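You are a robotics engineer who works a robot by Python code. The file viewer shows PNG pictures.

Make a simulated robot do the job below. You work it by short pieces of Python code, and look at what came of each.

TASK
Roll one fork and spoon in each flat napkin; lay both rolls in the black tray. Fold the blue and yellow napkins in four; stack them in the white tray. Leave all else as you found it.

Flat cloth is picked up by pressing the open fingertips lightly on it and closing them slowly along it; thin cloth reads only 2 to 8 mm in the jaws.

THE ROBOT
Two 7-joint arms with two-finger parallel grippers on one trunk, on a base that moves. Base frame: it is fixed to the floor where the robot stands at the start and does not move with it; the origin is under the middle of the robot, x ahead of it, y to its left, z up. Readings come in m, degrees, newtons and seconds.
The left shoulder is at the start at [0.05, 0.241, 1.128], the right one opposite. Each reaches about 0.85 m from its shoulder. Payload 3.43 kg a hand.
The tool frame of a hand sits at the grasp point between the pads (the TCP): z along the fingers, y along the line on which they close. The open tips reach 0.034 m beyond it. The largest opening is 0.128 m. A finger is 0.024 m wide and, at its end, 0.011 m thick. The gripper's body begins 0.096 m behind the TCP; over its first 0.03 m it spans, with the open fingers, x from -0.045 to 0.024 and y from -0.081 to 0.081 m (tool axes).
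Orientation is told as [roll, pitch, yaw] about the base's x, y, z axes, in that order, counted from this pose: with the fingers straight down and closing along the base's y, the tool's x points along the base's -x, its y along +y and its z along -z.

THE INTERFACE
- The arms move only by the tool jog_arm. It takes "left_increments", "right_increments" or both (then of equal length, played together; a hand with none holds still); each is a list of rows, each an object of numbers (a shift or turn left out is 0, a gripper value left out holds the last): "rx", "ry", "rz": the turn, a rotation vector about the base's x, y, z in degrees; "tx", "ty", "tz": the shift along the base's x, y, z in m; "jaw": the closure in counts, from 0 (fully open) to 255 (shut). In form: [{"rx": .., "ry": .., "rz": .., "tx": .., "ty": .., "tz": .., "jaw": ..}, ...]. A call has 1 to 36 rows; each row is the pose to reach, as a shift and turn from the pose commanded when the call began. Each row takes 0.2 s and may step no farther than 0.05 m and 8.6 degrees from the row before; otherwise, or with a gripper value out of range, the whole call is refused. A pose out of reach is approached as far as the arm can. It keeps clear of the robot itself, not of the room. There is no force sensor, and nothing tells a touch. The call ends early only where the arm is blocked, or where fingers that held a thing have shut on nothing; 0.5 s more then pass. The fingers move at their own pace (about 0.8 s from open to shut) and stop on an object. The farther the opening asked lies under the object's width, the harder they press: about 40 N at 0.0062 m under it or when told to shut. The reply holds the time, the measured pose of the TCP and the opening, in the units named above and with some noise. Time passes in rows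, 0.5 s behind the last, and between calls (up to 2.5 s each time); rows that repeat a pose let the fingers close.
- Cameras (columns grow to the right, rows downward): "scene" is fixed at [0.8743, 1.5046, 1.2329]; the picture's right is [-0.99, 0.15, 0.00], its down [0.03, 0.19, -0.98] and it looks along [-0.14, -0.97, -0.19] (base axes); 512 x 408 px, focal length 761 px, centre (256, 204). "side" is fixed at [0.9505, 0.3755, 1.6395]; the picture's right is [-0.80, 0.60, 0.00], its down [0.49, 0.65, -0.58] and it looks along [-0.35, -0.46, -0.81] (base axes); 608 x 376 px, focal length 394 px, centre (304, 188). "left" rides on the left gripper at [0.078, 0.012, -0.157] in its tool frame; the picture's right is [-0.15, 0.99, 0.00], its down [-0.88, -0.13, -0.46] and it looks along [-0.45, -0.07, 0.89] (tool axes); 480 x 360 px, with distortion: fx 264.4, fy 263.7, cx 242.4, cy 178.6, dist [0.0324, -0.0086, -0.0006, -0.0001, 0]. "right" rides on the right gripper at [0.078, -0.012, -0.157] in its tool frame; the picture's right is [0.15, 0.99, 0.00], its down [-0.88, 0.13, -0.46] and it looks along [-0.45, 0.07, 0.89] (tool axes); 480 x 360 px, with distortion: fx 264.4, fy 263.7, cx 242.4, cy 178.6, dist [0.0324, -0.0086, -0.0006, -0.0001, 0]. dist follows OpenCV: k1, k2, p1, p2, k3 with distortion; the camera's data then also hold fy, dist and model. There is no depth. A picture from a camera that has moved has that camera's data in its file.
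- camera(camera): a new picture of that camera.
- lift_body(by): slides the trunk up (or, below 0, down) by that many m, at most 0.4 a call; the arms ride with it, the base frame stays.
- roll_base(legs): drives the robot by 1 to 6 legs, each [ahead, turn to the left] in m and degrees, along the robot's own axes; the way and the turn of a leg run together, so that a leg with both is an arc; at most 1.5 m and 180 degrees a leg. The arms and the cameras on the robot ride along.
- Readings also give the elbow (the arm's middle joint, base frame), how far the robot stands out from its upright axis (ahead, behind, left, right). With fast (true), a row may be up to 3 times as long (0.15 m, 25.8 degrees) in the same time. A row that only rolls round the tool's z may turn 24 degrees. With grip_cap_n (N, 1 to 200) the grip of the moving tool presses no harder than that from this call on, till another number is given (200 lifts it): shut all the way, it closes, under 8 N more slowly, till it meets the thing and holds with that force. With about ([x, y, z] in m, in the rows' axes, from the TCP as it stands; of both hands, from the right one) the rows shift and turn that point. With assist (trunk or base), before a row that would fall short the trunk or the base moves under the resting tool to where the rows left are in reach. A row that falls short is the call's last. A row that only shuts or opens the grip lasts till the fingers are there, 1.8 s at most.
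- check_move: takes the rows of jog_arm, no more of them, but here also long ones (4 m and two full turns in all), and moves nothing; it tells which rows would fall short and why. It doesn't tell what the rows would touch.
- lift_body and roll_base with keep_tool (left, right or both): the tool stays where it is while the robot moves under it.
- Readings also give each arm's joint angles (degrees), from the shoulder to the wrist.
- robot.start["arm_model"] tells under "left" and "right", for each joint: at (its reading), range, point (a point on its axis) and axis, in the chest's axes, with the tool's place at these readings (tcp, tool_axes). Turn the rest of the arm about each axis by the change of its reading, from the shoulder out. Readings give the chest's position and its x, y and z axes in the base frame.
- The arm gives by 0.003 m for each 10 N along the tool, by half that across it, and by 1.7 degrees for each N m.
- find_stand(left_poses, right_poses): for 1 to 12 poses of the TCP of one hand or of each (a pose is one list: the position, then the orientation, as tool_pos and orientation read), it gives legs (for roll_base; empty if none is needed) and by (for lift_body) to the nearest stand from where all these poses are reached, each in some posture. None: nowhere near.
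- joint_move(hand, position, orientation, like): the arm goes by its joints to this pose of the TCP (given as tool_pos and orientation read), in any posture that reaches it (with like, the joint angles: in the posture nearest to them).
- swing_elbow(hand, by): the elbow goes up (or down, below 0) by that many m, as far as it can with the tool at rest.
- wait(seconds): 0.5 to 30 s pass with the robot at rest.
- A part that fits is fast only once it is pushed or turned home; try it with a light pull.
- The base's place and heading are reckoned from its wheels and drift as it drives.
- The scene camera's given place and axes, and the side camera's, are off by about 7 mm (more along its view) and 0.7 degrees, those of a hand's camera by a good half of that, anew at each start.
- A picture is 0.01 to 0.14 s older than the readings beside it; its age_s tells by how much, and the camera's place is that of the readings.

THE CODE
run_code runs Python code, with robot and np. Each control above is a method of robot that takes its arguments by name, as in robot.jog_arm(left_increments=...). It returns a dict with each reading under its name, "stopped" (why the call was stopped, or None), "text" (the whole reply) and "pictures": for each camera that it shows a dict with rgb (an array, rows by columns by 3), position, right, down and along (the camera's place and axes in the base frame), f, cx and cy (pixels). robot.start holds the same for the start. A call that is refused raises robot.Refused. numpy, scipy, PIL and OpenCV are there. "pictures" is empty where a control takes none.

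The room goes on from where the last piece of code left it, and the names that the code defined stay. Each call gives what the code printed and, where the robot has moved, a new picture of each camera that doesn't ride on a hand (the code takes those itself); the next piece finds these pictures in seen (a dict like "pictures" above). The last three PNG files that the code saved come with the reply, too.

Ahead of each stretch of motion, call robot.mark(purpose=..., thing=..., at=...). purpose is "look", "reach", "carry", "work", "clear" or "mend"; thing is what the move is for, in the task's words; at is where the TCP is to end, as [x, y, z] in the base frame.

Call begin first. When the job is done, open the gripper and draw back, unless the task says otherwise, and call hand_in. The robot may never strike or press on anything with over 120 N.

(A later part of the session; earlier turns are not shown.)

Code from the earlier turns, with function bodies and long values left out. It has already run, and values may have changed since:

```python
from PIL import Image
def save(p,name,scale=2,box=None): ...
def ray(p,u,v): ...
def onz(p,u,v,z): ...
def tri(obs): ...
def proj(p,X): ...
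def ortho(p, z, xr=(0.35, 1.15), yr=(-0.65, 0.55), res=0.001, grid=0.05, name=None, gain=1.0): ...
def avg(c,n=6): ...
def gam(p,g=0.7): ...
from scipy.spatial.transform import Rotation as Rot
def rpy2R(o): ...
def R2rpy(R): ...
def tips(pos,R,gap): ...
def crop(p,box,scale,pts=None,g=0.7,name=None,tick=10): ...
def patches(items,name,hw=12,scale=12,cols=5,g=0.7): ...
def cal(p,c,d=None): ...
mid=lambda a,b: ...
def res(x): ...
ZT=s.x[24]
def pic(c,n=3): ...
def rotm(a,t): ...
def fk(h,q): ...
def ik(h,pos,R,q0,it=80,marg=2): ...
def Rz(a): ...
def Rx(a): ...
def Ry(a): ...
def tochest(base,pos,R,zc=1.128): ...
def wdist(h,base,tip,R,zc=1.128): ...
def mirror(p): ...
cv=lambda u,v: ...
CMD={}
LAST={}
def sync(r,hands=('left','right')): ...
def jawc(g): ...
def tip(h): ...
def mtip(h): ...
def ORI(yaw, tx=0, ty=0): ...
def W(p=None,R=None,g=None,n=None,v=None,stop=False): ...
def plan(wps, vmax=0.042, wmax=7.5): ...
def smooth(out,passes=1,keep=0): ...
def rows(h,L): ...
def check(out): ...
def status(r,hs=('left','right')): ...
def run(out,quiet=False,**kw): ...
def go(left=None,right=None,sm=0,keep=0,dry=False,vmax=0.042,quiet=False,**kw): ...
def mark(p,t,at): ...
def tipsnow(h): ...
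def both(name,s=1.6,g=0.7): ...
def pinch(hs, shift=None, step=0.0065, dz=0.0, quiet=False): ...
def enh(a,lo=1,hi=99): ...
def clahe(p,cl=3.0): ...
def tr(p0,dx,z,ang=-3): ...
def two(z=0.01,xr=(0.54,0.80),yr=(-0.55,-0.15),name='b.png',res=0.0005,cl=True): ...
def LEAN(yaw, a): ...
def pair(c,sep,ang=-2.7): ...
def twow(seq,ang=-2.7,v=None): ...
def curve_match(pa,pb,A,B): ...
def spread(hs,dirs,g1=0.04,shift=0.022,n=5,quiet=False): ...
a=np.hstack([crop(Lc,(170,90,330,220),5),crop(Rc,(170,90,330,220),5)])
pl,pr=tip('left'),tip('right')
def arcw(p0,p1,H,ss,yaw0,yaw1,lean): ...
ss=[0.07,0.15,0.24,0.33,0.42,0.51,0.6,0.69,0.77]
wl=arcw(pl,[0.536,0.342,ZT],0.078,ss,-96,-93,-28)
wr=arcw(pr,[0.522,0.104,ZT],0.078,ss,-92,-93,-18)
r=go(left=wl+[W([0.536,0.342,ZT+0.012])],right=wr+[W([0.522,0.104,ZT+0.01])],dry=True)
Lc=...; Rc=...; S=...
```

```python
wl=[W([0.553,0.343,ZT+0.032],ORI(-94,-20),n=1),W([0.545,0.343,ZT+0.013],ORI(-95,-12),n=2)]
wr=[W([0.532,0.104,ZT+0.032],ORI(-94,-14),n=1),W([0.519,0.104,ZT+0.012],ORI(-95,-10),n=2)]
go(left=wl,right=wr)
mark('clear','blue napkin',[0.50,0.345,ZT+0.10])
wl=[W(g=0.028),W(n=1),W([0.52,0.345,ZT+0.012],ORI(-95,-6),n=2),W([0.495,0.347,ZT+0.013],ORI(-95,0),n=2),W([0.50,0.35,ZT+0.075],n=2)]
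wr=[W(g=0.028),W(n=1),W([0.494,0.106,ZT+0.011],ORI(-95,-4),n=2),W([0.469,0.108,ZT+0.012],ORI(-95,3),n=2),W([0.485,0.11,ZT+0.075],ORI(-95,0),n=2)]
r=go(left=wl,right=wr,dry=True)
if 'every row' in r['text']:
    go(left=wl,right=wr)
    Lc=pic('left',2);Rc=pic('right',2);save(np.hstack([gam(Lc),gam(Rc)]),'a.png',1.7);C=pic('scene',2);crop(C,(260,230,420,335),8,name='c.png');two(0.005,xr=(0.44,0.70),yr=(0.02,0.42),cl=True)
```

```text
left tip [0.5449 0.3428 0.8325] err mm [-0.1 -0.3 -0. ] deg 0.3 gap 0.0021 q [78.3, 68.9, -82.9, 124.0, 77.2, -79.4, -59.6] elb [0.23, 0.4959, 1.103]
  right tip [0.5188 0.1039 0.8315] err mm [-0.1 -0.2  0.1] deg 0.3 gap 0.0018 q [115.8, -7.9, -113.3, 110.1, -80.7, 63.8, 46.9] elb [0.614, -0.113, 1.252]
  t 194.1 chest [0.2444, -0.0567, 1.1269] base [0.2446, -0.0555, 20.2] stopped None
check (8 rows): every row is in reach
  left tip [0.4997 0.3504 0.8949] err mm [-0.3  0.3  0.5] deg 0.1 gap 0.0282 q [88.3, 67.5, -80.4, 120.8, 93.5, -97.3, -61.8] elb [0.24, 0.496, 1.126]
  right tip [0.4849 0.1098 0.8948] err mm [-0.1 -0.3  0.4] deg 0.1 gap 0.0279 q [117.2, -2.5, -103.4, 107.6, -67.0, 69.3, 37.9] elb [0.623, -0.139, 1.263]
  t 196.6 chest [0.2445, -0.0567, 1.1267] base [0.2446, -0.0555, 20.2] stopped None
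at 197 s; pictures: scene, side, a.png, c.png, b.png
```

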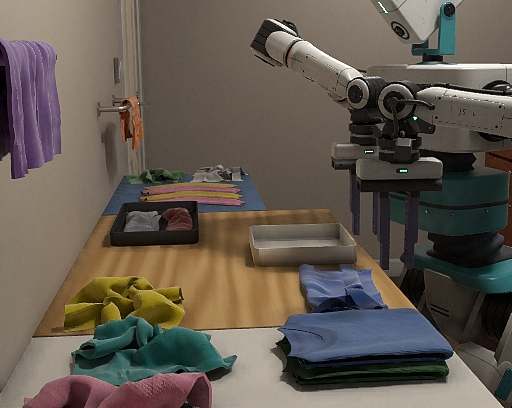

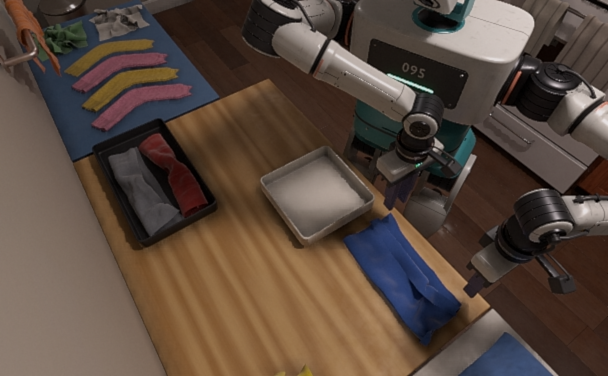

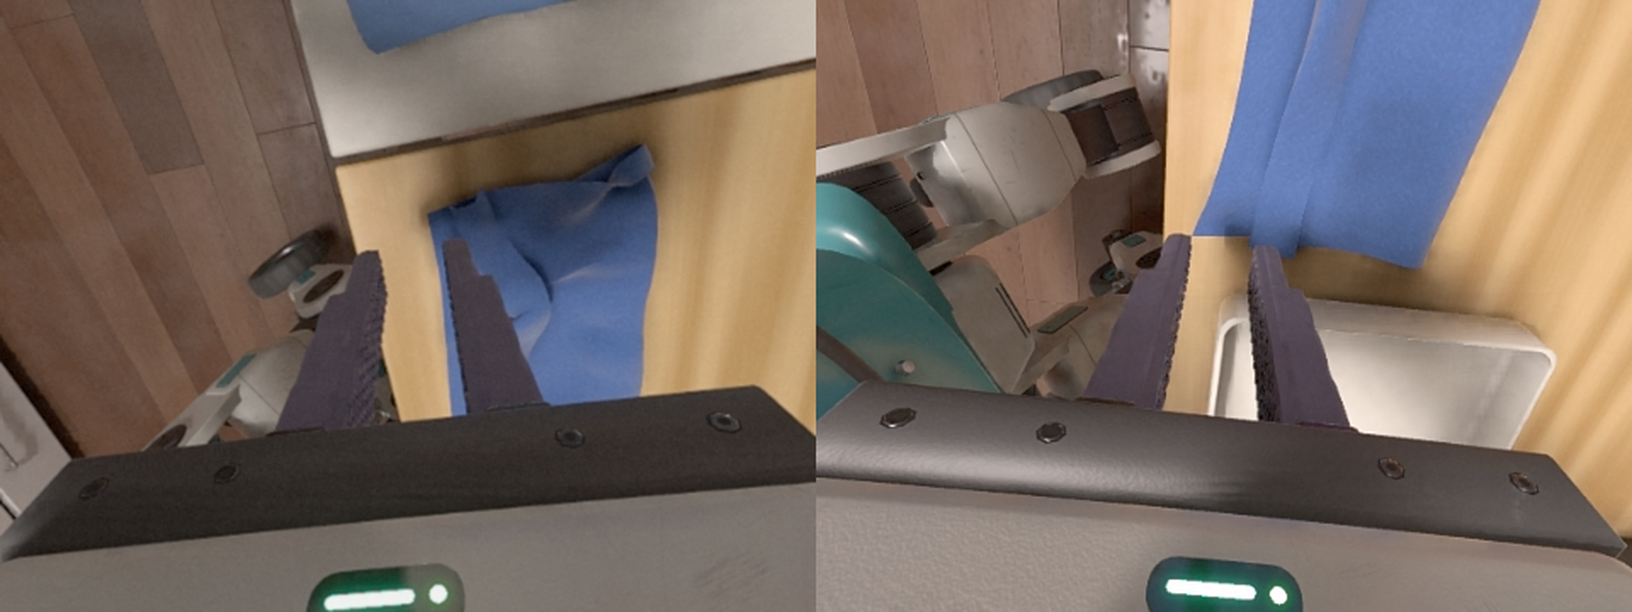

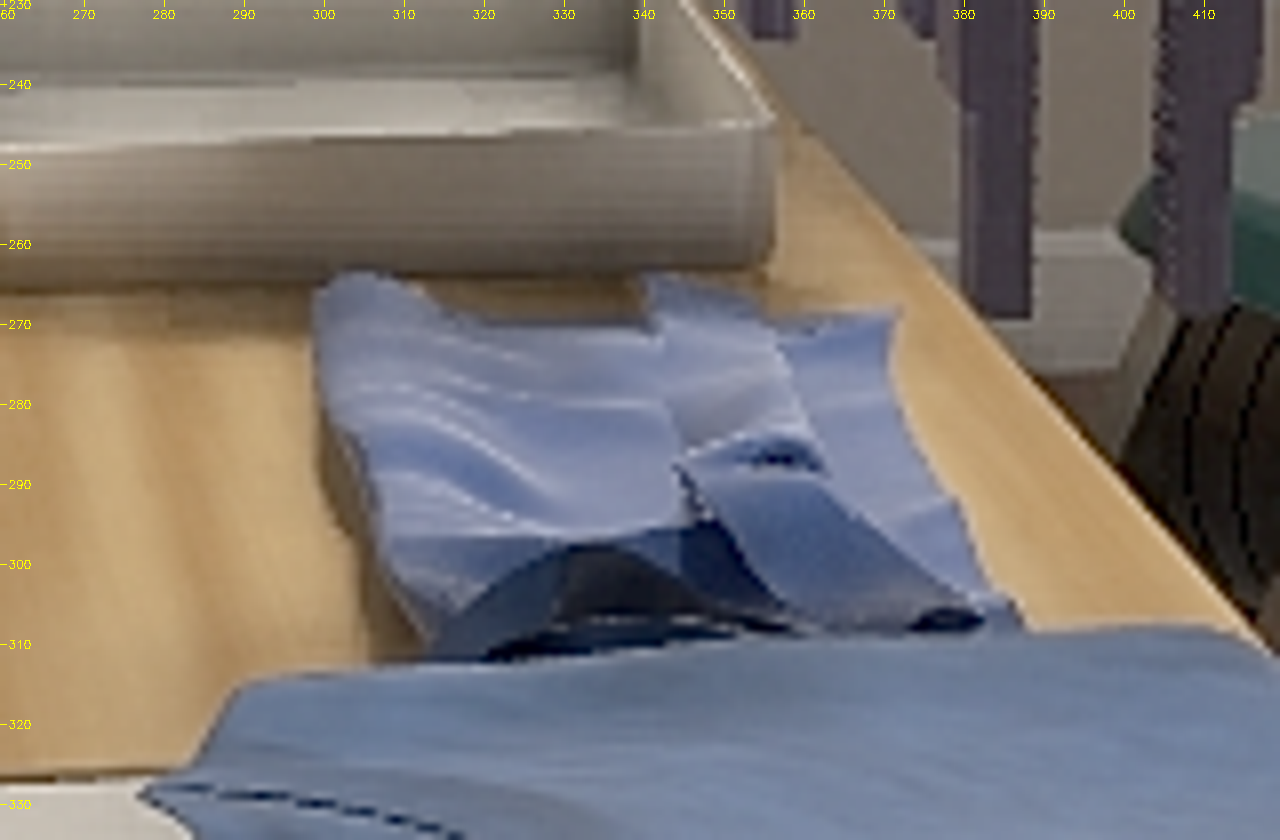

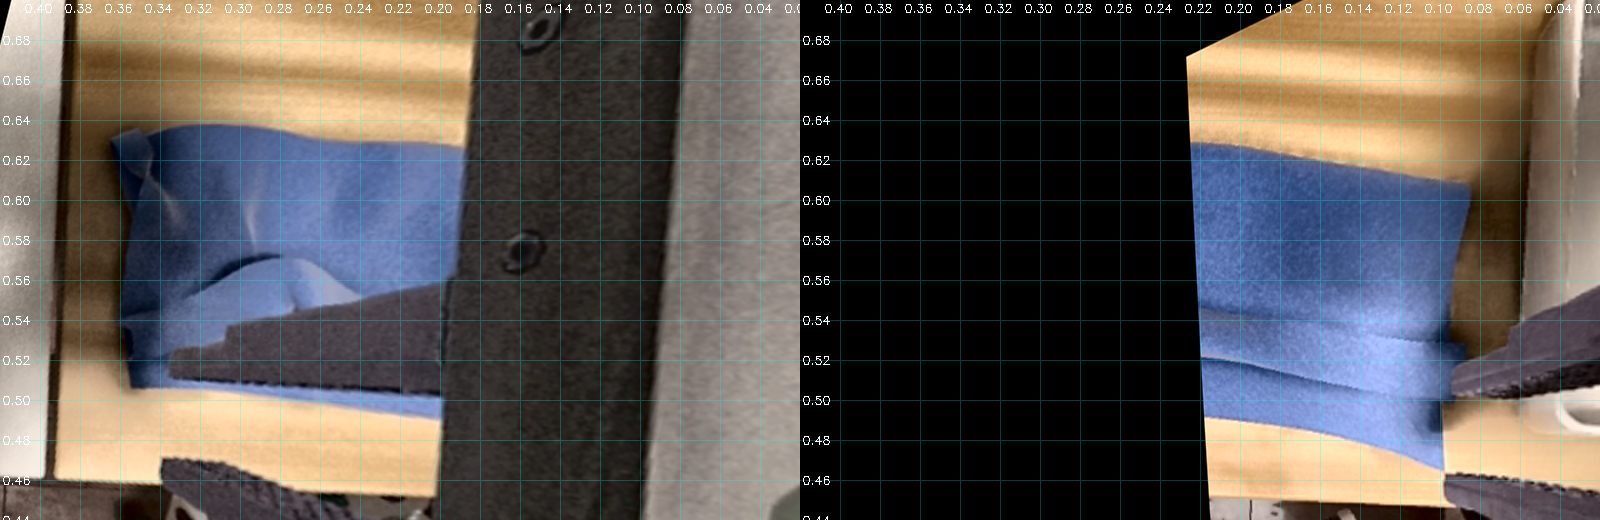

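```python
mark('mend','blue napkin',[0.483,0.29,ZT+0.038])
R=ORI(-94)
wl=[W([0.532,0.296,ZT+0.03],R,0.122,n=3),W([0.532,0.292,ZT+0.012],n=1),W([0.532,0.292,ZT+0.0042],n=1),W(n=1)]
wr=[W([0.498,0.124,ZT+0.03],R,0.106,n=3),W([0.498,0.126,ZT+0.012],n=1),W([0.498,0.126,ZT+0.0038],n=1),W(n=1)]
wl2=[W([0.483,0.295,ZT+0.0042],g=0.026,n=7),W(n=1)];wr2=[W([0.458,0.129,ZT+0.0038],g=0.026,n=7),W(n=1)]
r=go(left=wl+wl2,right=wr+wr2,dry=True)
if 'every row' in r['text']:
    go(left=wl,right=wr)
    Lc=pic('left',1);Rc=pic('right',1);a=np.hstack([gam(Lc),gam(Rc)])[:260]
    go(left=wl2,right=wr2)
    Lc=pic('left',1);Rc=pic('right',1);save(np.vstack([a,np.hstack([gam(Lc),gam(Rc)])[:260]]),'a.png',1.7);C=pic('scene',2);crop(C,(260,230,420,335),8,name='c.png');S=pic('side',3);crop(S,(320,190,500,360),6,name='b.png',g=0.55)
```

```text
check (14 rows): every row is in reach
  left tip [0.532  0.2917 0.8228] err mm [ 0.1 -0.2 -0.8] deg 0.2 gap 0.1221 q [80.0, 55.9, -84.9, 119.2, 83.8, -89.9, -51.2] elb [0.299, 0.482, 1.095]
  right tip [0.4977 0.1263 0.8227] err mm [-0.4  0.4 -0.5] deg 0.3 gap 0.1062 q [109.4, -7.2, -111.4, 102.6, -74.4, 63.8, 36.4] elb [0.627, -0.112, 1.221]
  t 198.1 chest [0.2443, -0.0567, 1.1268] base [0.2446, -0.0555, 20.2] stopped None
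  left tip [0.4829 0.295  0.8236] err mm [ 0.   0.1 -0. ] deg 0.2 gap 0.0237 q [80.1, 64.0, -86.0, 129.2, 83.6, -89.0, -49.2] elb [0.257, 0.493, 1.102]
  right tip [0.4574 0.1293 0.8232] err mm [-0.7  0.4 -0. ] deg 0.2 gap 0.0252 q [110.5, -11.8, -109.7, 104.4, -74.7, 63.1, 43.4] elb [0.612, -0.091, 1.225]
  t 199.9 chest [0.2443, -0.0567, 1.1269] base [0.2446, -0.0555, 20.2] stopped None
at 200 s; pictures: scene, side, a.png, c.png, b.png
```

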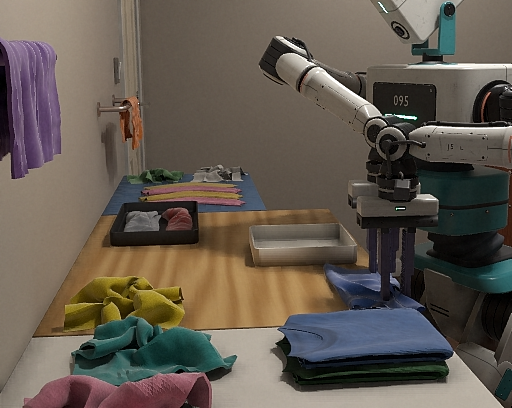

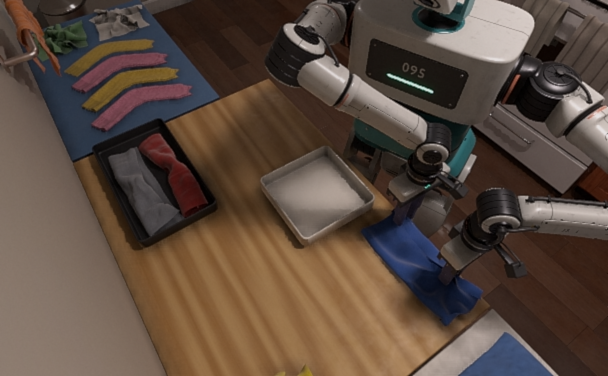

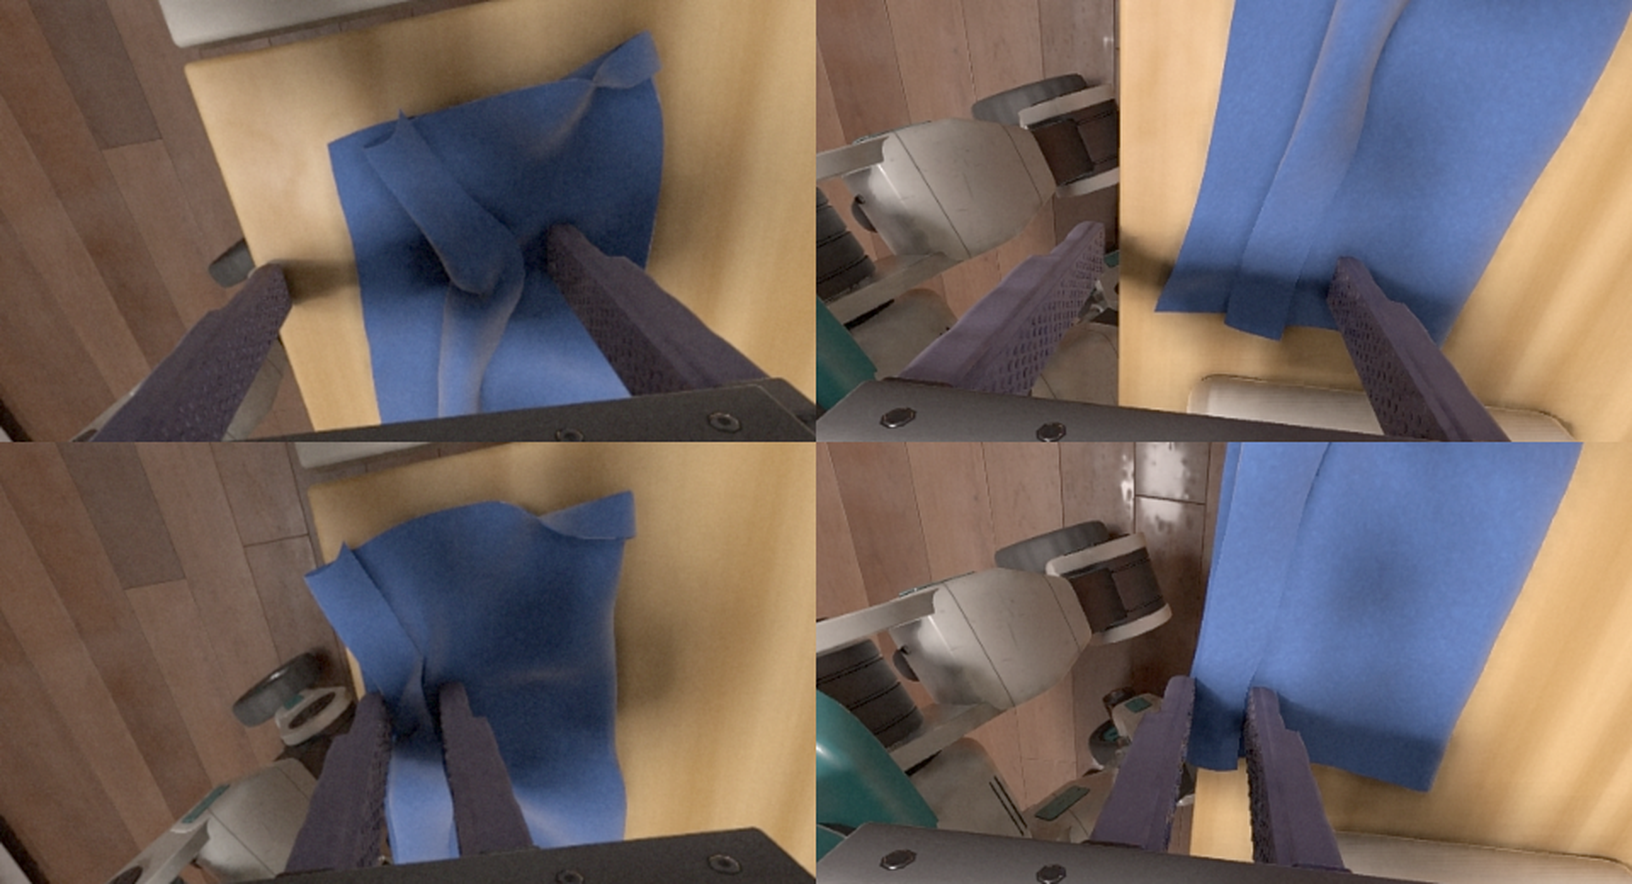

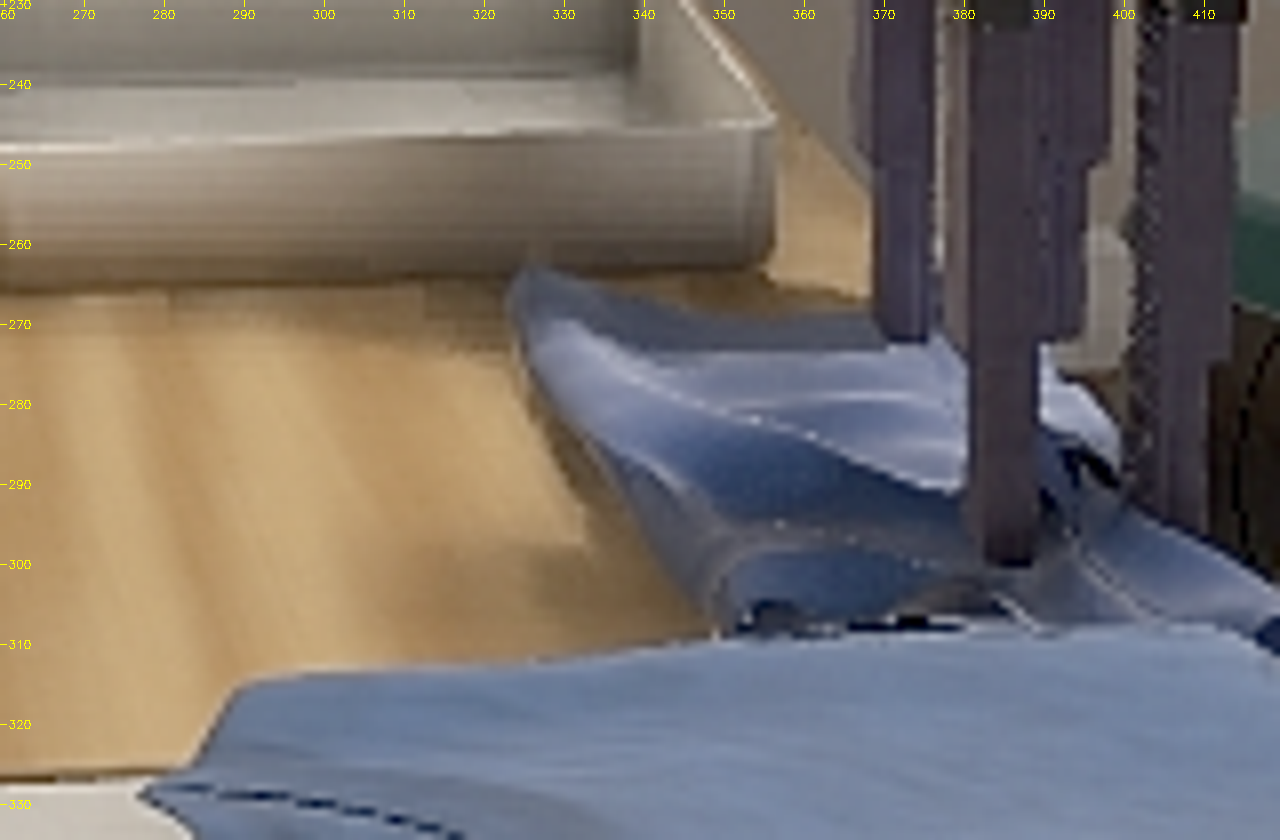

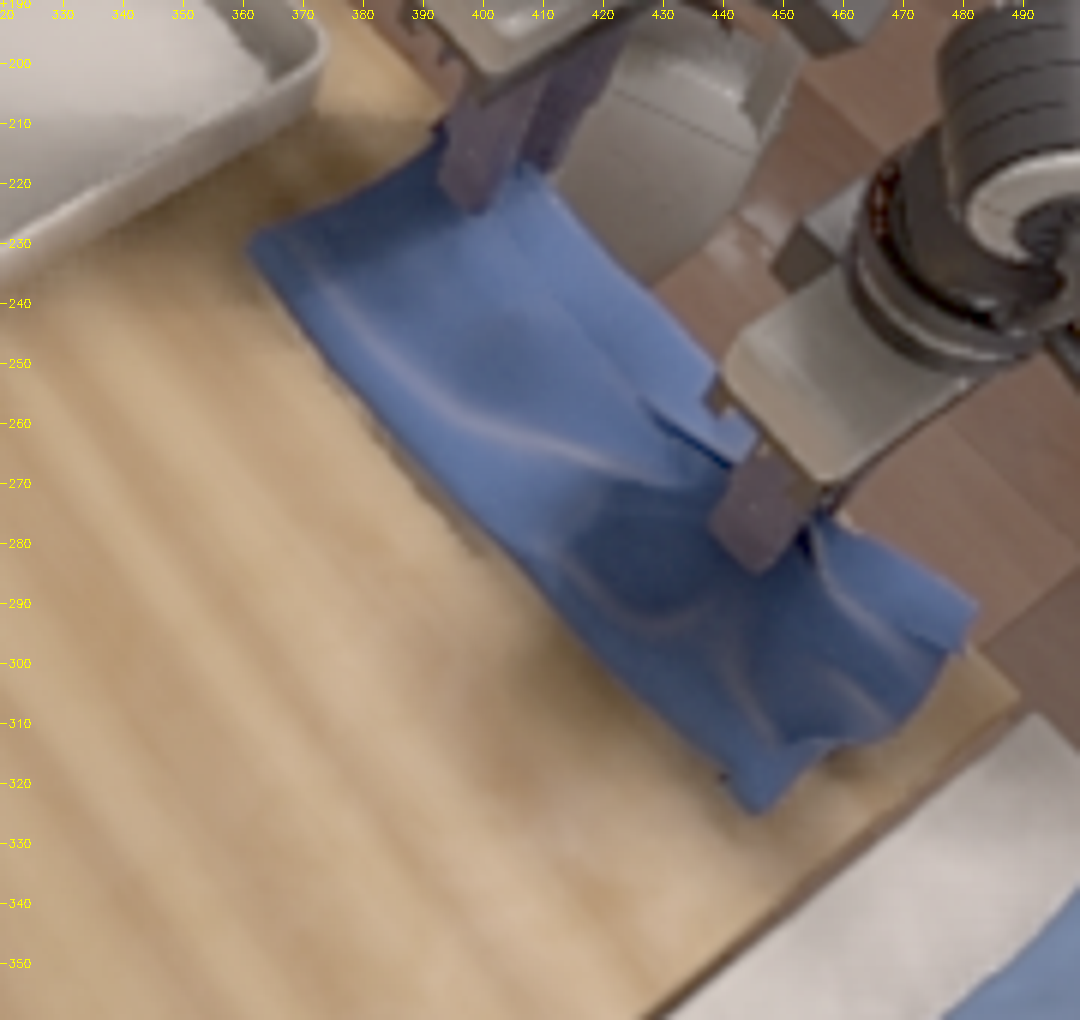

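```python
mark('mend','blue napkin',[0.625,0.297,ZT+0.036])
pl,pr=tip('left'),tip('right')
wl=[W(pl+[0.004,0,0.022],n=2),W([0.537,0.30,ZT+0.026],g=0.013,n=2),W([0.538,0.30,ZT+0.008],n=1),W([0.538,0.30,ZT+0.0016],n=1),W([0.628,0.298,ZT+0.0016],n=6)]
wr=[W(pr+[0.004,0,0.022],n=2),W([0.526,0.128,ZT+0.026],g=0.013,n=2),W([0.527,0.128,ZT+0.008],n=1),W([0.527,0.128,ZT+0.0012],n=1),W([0.617,0.122,ZT+0.0012],n=6)]
go(left=wl,right=wr)
Lc=pic('left',2);Rc=pic('right',2);save(np.hstack([gam(Lc),gam(Rc)]),'a.png',1.7);C=pic('scene',2);crop(C,(240,230,420,335),7,name='c.png');two(0.004,xr=(0.44,0.72),yr=(0.02,0.42),cl=True)
```

```text
left tip [0.6279 0.2975 0.8223] err mm [-0.2 -0.6  1.3] deg 0.1 gap 0.0129 q [81.9, 41.8, -85.3, 96.7, 83.8, -89.9, -59.6] elb [0.369, 0.451, 1.094]
  right tip [0.6171 0.1218 0.8215] err mm [ 0.  -0.1  0.9] deg 0.2 gap 0.0132 q [104.9, 2.3, -113.4, 90.2, -74.1, 68.0, 16.0] elb [0.656, -0.156, 1.199]
  t 203.1 chest [0.2441, -0.0569, 1.127] base [0.2447, -0.0555, 20.2] stopped None
at 203 s; pictures: scene, side, a.png, c.png, b.png
```

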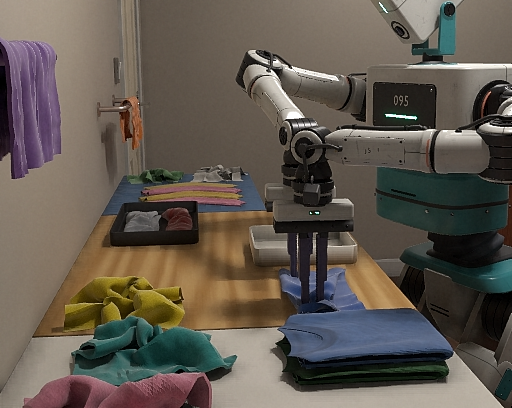

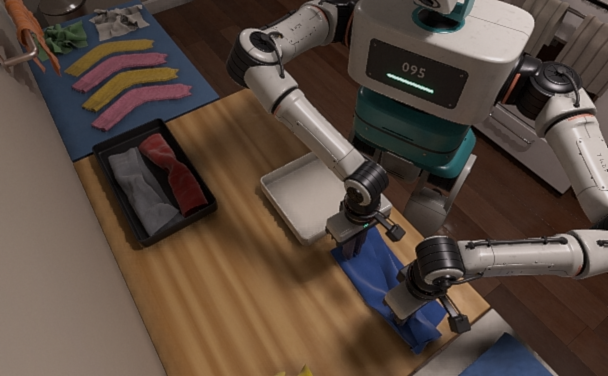

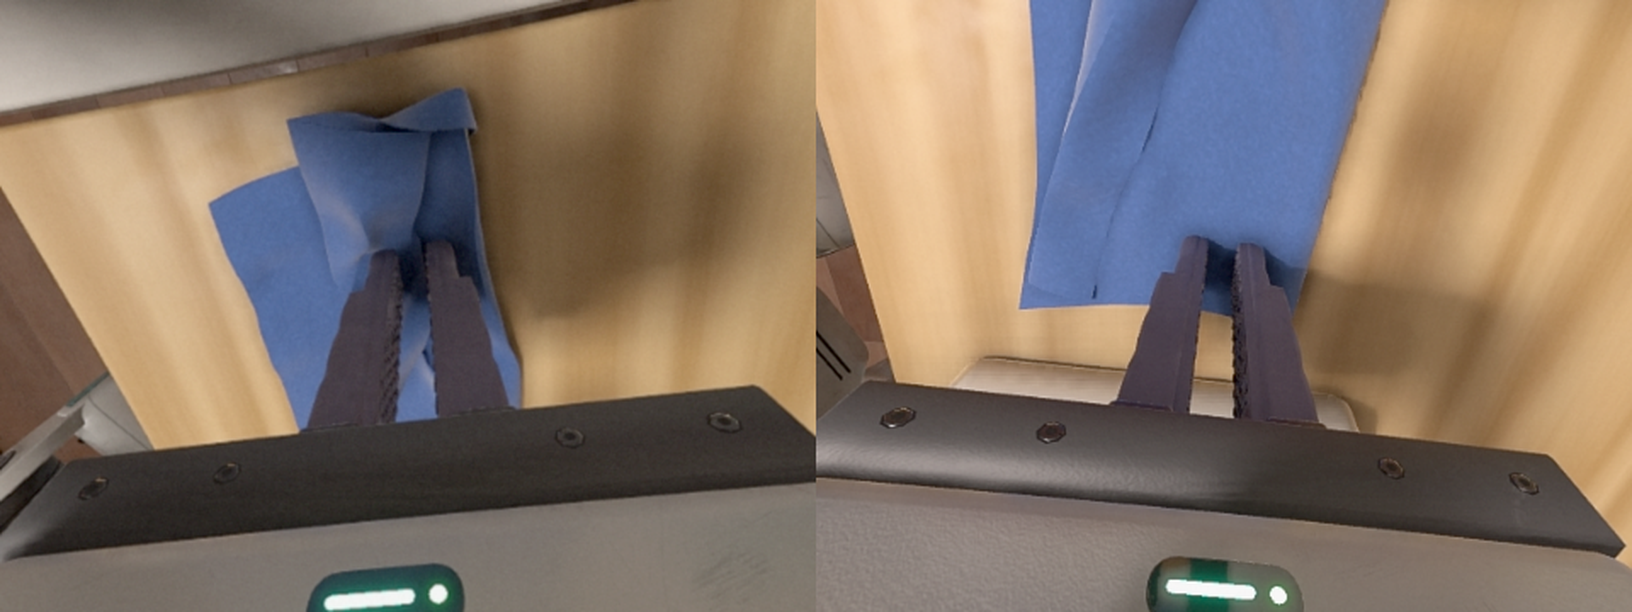

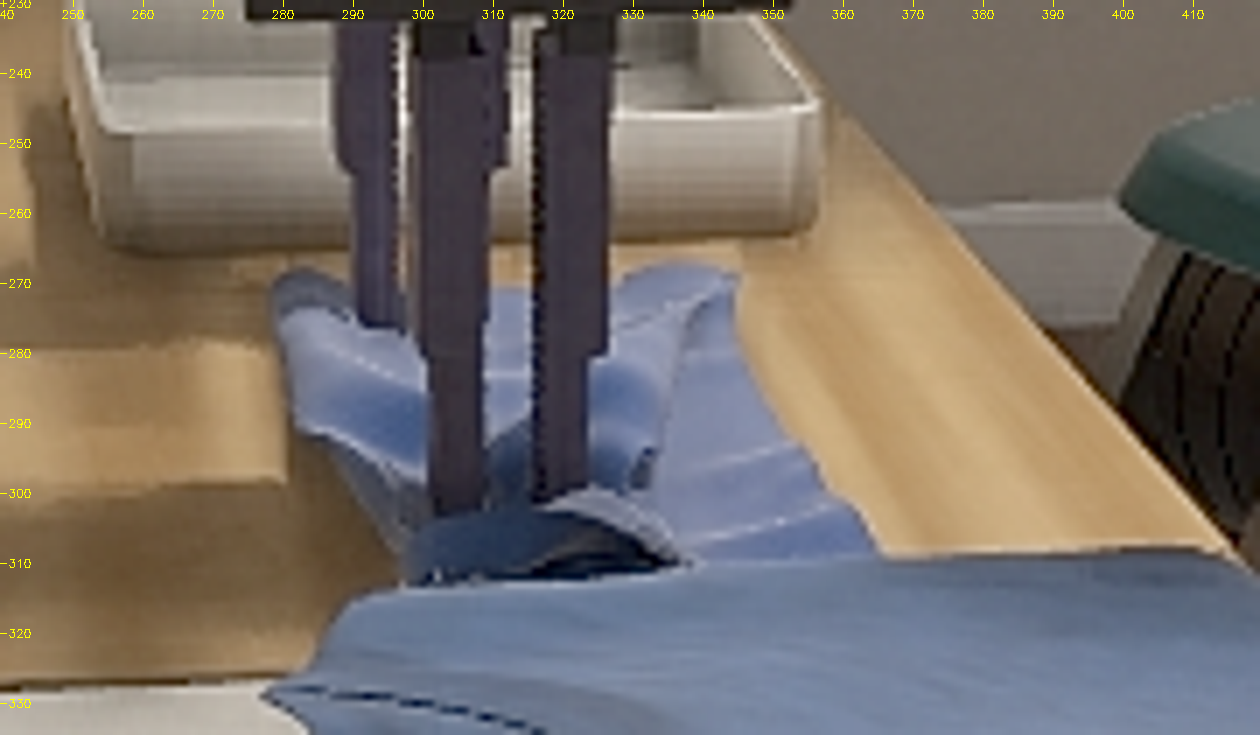

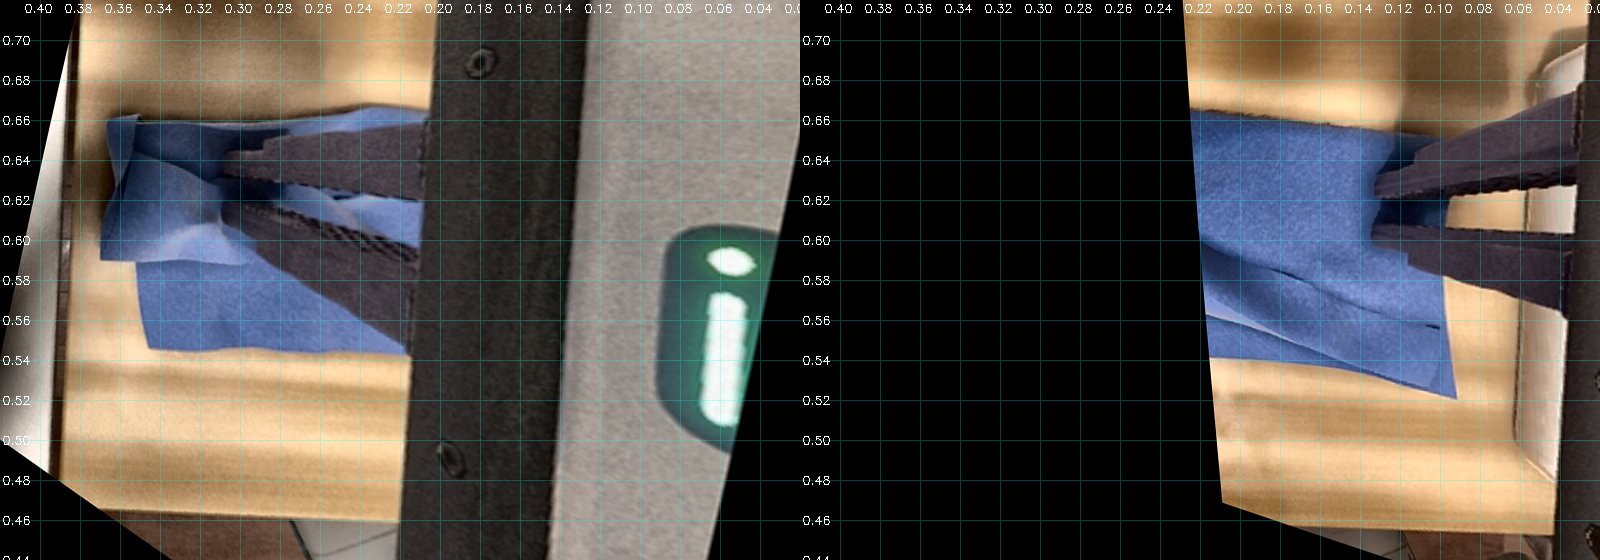

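```python
def iron(spec,n=9,lean=0.8,dz=0.0):
    # spec: {hand:(g1, direction of the moving finger)}; the other finger stays put
    out={}
    for h,(g1,d) in spec.items():
        d=np.array(d,float);g0=LAST[h+'_finger_gap'];gl=list(np.linspace(g0,g1,n+1)[1:])+[g1];fr=[0]+list(np.linspace(0,1,n+1)[1:])
        R=Rot.from_rotvec(np.radians(lean)*np.cross([0,0,1],-d)).as_matrix()@CMD[h]['R'];t0=tip(h)
        out[h]=[(t0+d*(g1-g0)/2*f+[0,0,dz+np.sin(np.radians(lean))*(g/2)]-R[:,2]*0.034,R,jawc(g)) for g,f in zip(gl,fr)]
    return run(out)
mark('mend','blue napkin',[0.59,0.30,ZT+0.036])
ex=np.array([0.9976,-0.0698,0])
iron({'left':(0.085,-ex),'right':(0.118,-ex)},n=10,dz=-0.0004)
Lc=pic('left',2);Rc=pic('right',2);save(np.hstack([gam(Lc),gam(Rc)]),'a.png',1.7);C=pic('scene',2);crop(C,(240,230,420,335),7,name='c.png');two(0.004,xr=(0.44,0.72),yr=(0.02,0.42),cl=True)
```

```text
left tip [0.5926 0.3006 0.822 ] err mm [0.5 0.  0.8] deg 0.2 gap 0.0849 q [81.2, 47.0, -85.0, 104.4, 84.1, -90.7, -57.1] elb [0.344, 0.464, 1.094]
  right tip [0.5649 0.1255 0.8215] err mm [-0.2 -0.   0.4] deg 0.6 gap 0.1155 q [107.1, -1.3, -113.1, 96.1, -73.7, 65.8, 24.4] elb [0.645, -0.138, 1.21]
  t 206.1 chest [0.2441, -0.0569, 1.1264] base [0.2446, -0.0555, 20.2] stopped None
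at 206 s; pictures: scene, side, a.png, c.png, b.png
```

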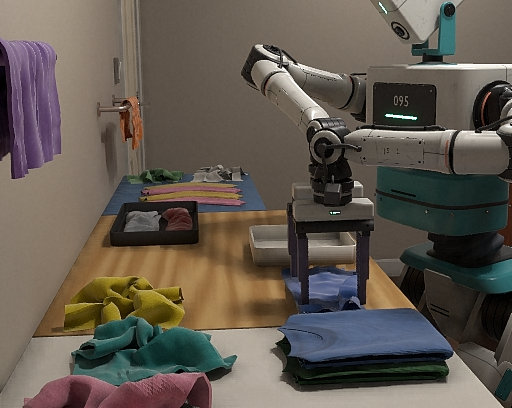

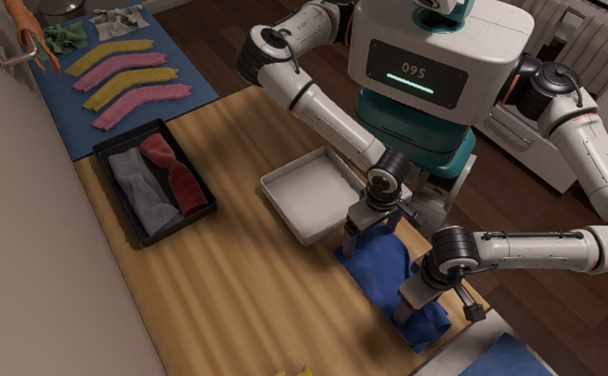

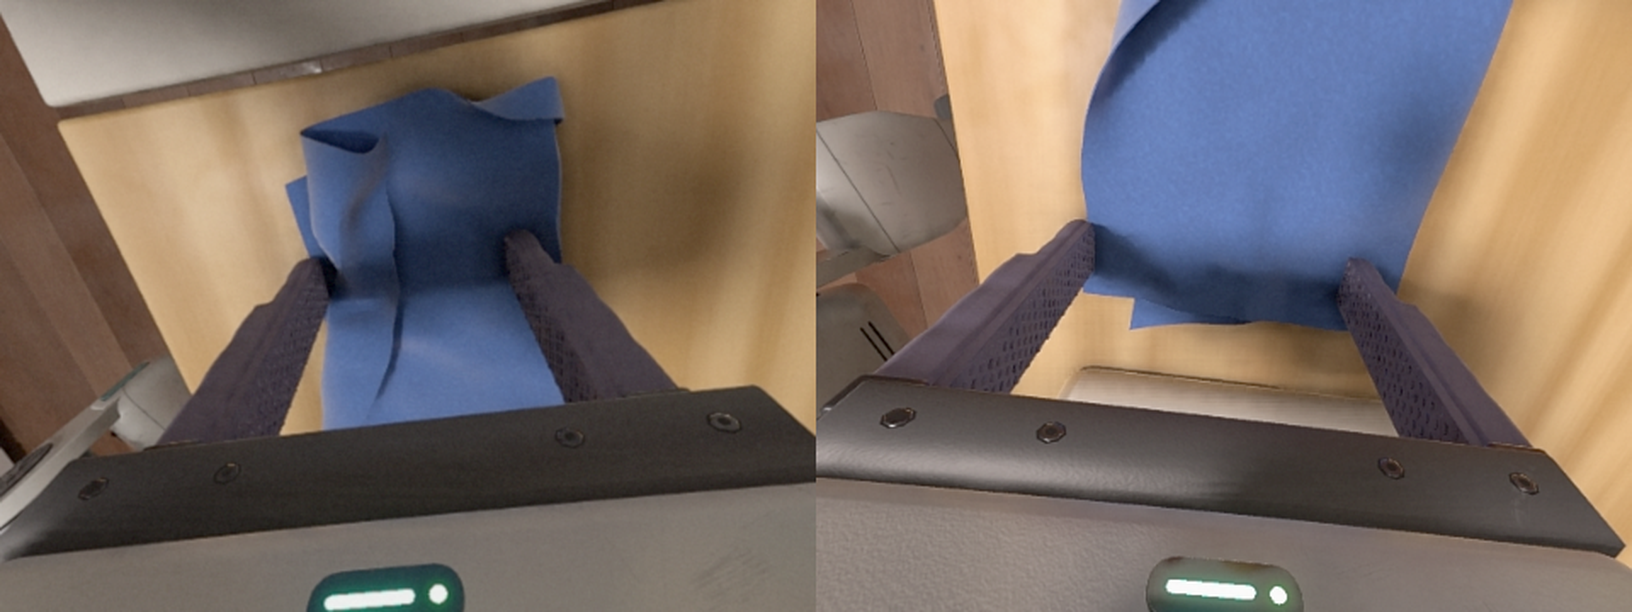

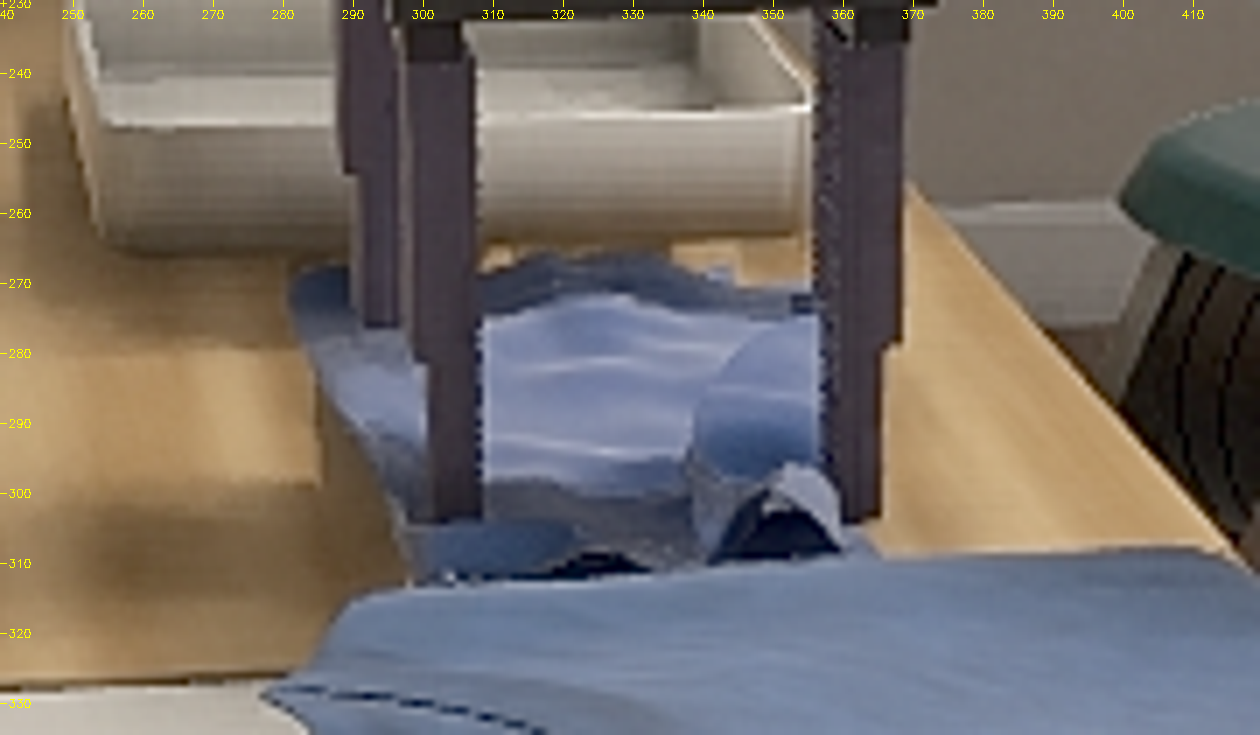

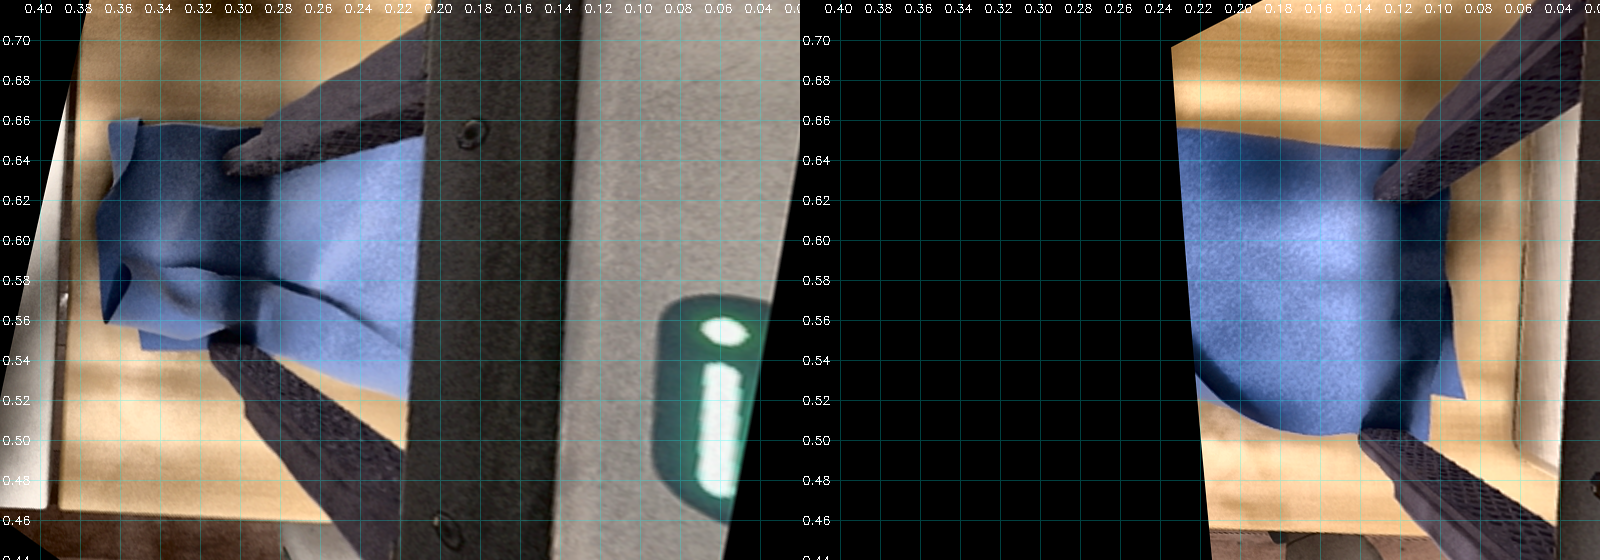

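```python
Lc,Rc=both('a.png')
S=pic('side',4);Sc=pic('scene',4)
save(gam(S,0.8),'b.png',2.2)
two(0.003,xr=(0.44,0.72),yr=(0.04,0.42),name='c.png',res=0.0005)
print(tip('left'),tip('right'),LAST['left_finger_gap'],LAST['right_finger_gap'])
```

```text
[0.592  0.3005 0.8212] [0.5647 0.1257 0.8211] 0.0849 0.1155
at 206 s; pictures: a.png, b.png, c.png
```

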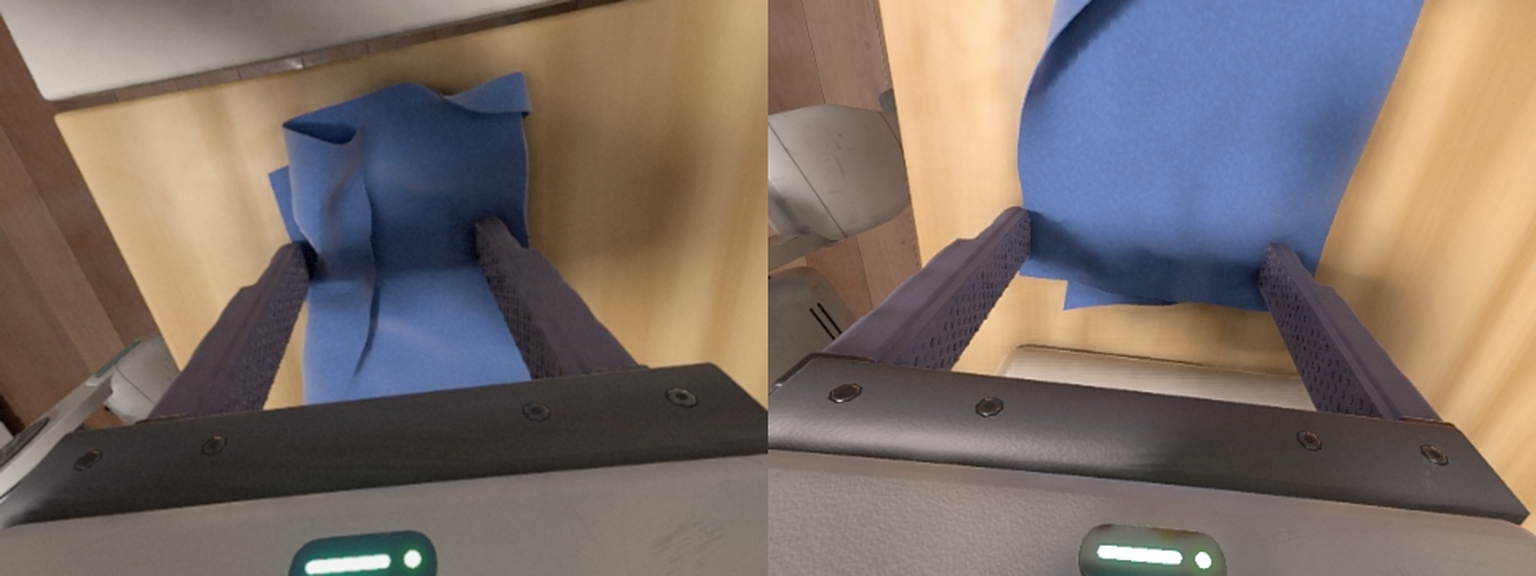

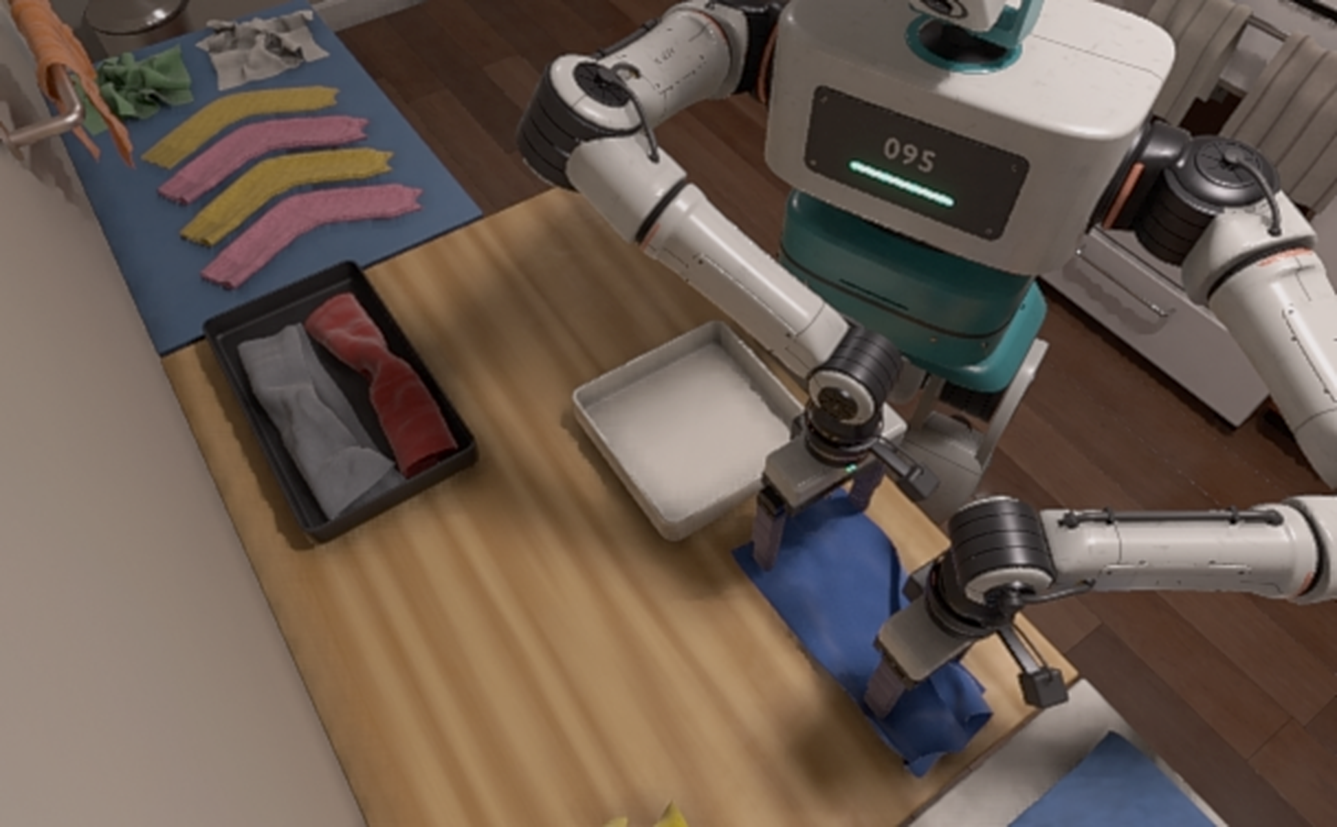

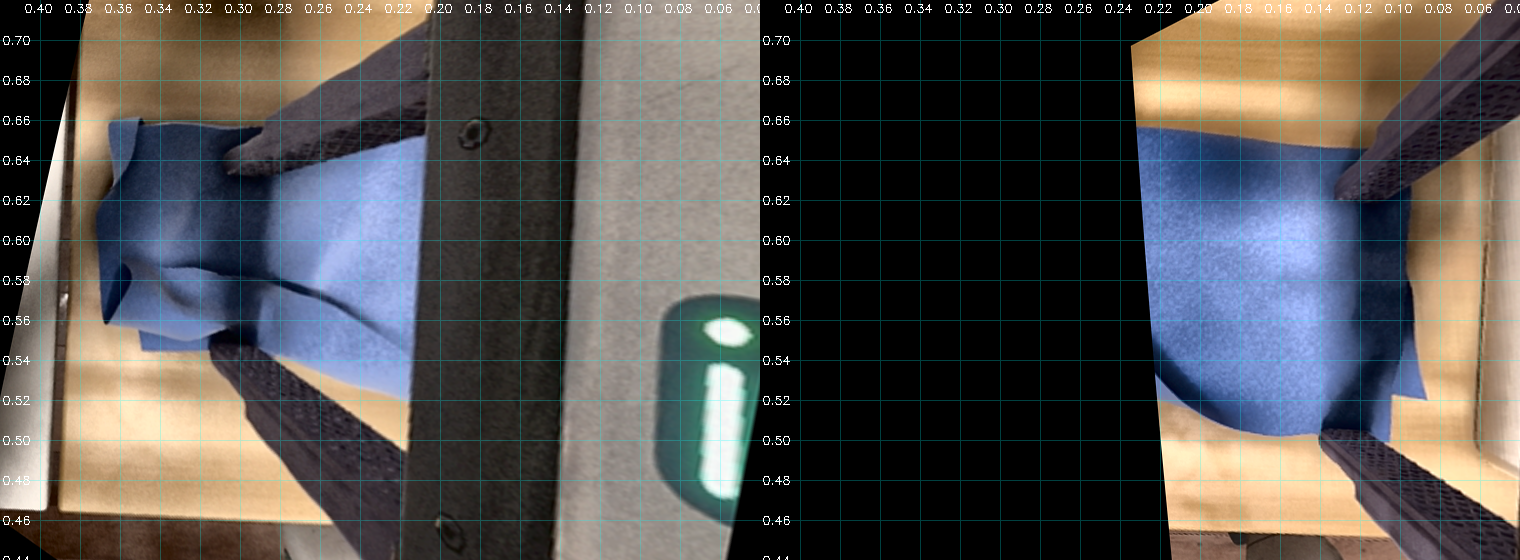

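```python
Rl=ORI(-94)
p1=np.array([0.6155,0.333,ZT+0.0016])
mark('work','blue napkin',p1+[0,0,0.034])
r=go(left=[W([0.594,0.302,ZT+0.034],Rl,g=0.085,n=2),W([0.612,0.326,ZT+0.036],Rl,g=0.013,n=3),W([0.6175,0.333,ZT+0.016],Rl,n=2),W(p1,Rl,n=2)])
print(mtip('left'),LAST['left_finger_gap'])
Lc=pic('left');save(gam(Lc,0.7),'a.png',2)
```

```text
left tip [0.6156 0.3328 0.8221] err mm [-0.1 -0.2  1.1] deg 0.3 gap 0.0132 q [82.4, 47.0, -85.8, 97.2, 84.5, -89.1, -64.3] elb [0.344, 0.464, 1.097]
  t 208.3 chest [0.244, -0.0569, 1.1261] base [0.2446, -0.0555, 20.2] stopped None
[0.6156 0.3328 0.8221] 0.0132
at 208 s; pictures: scene, side, a.png
```

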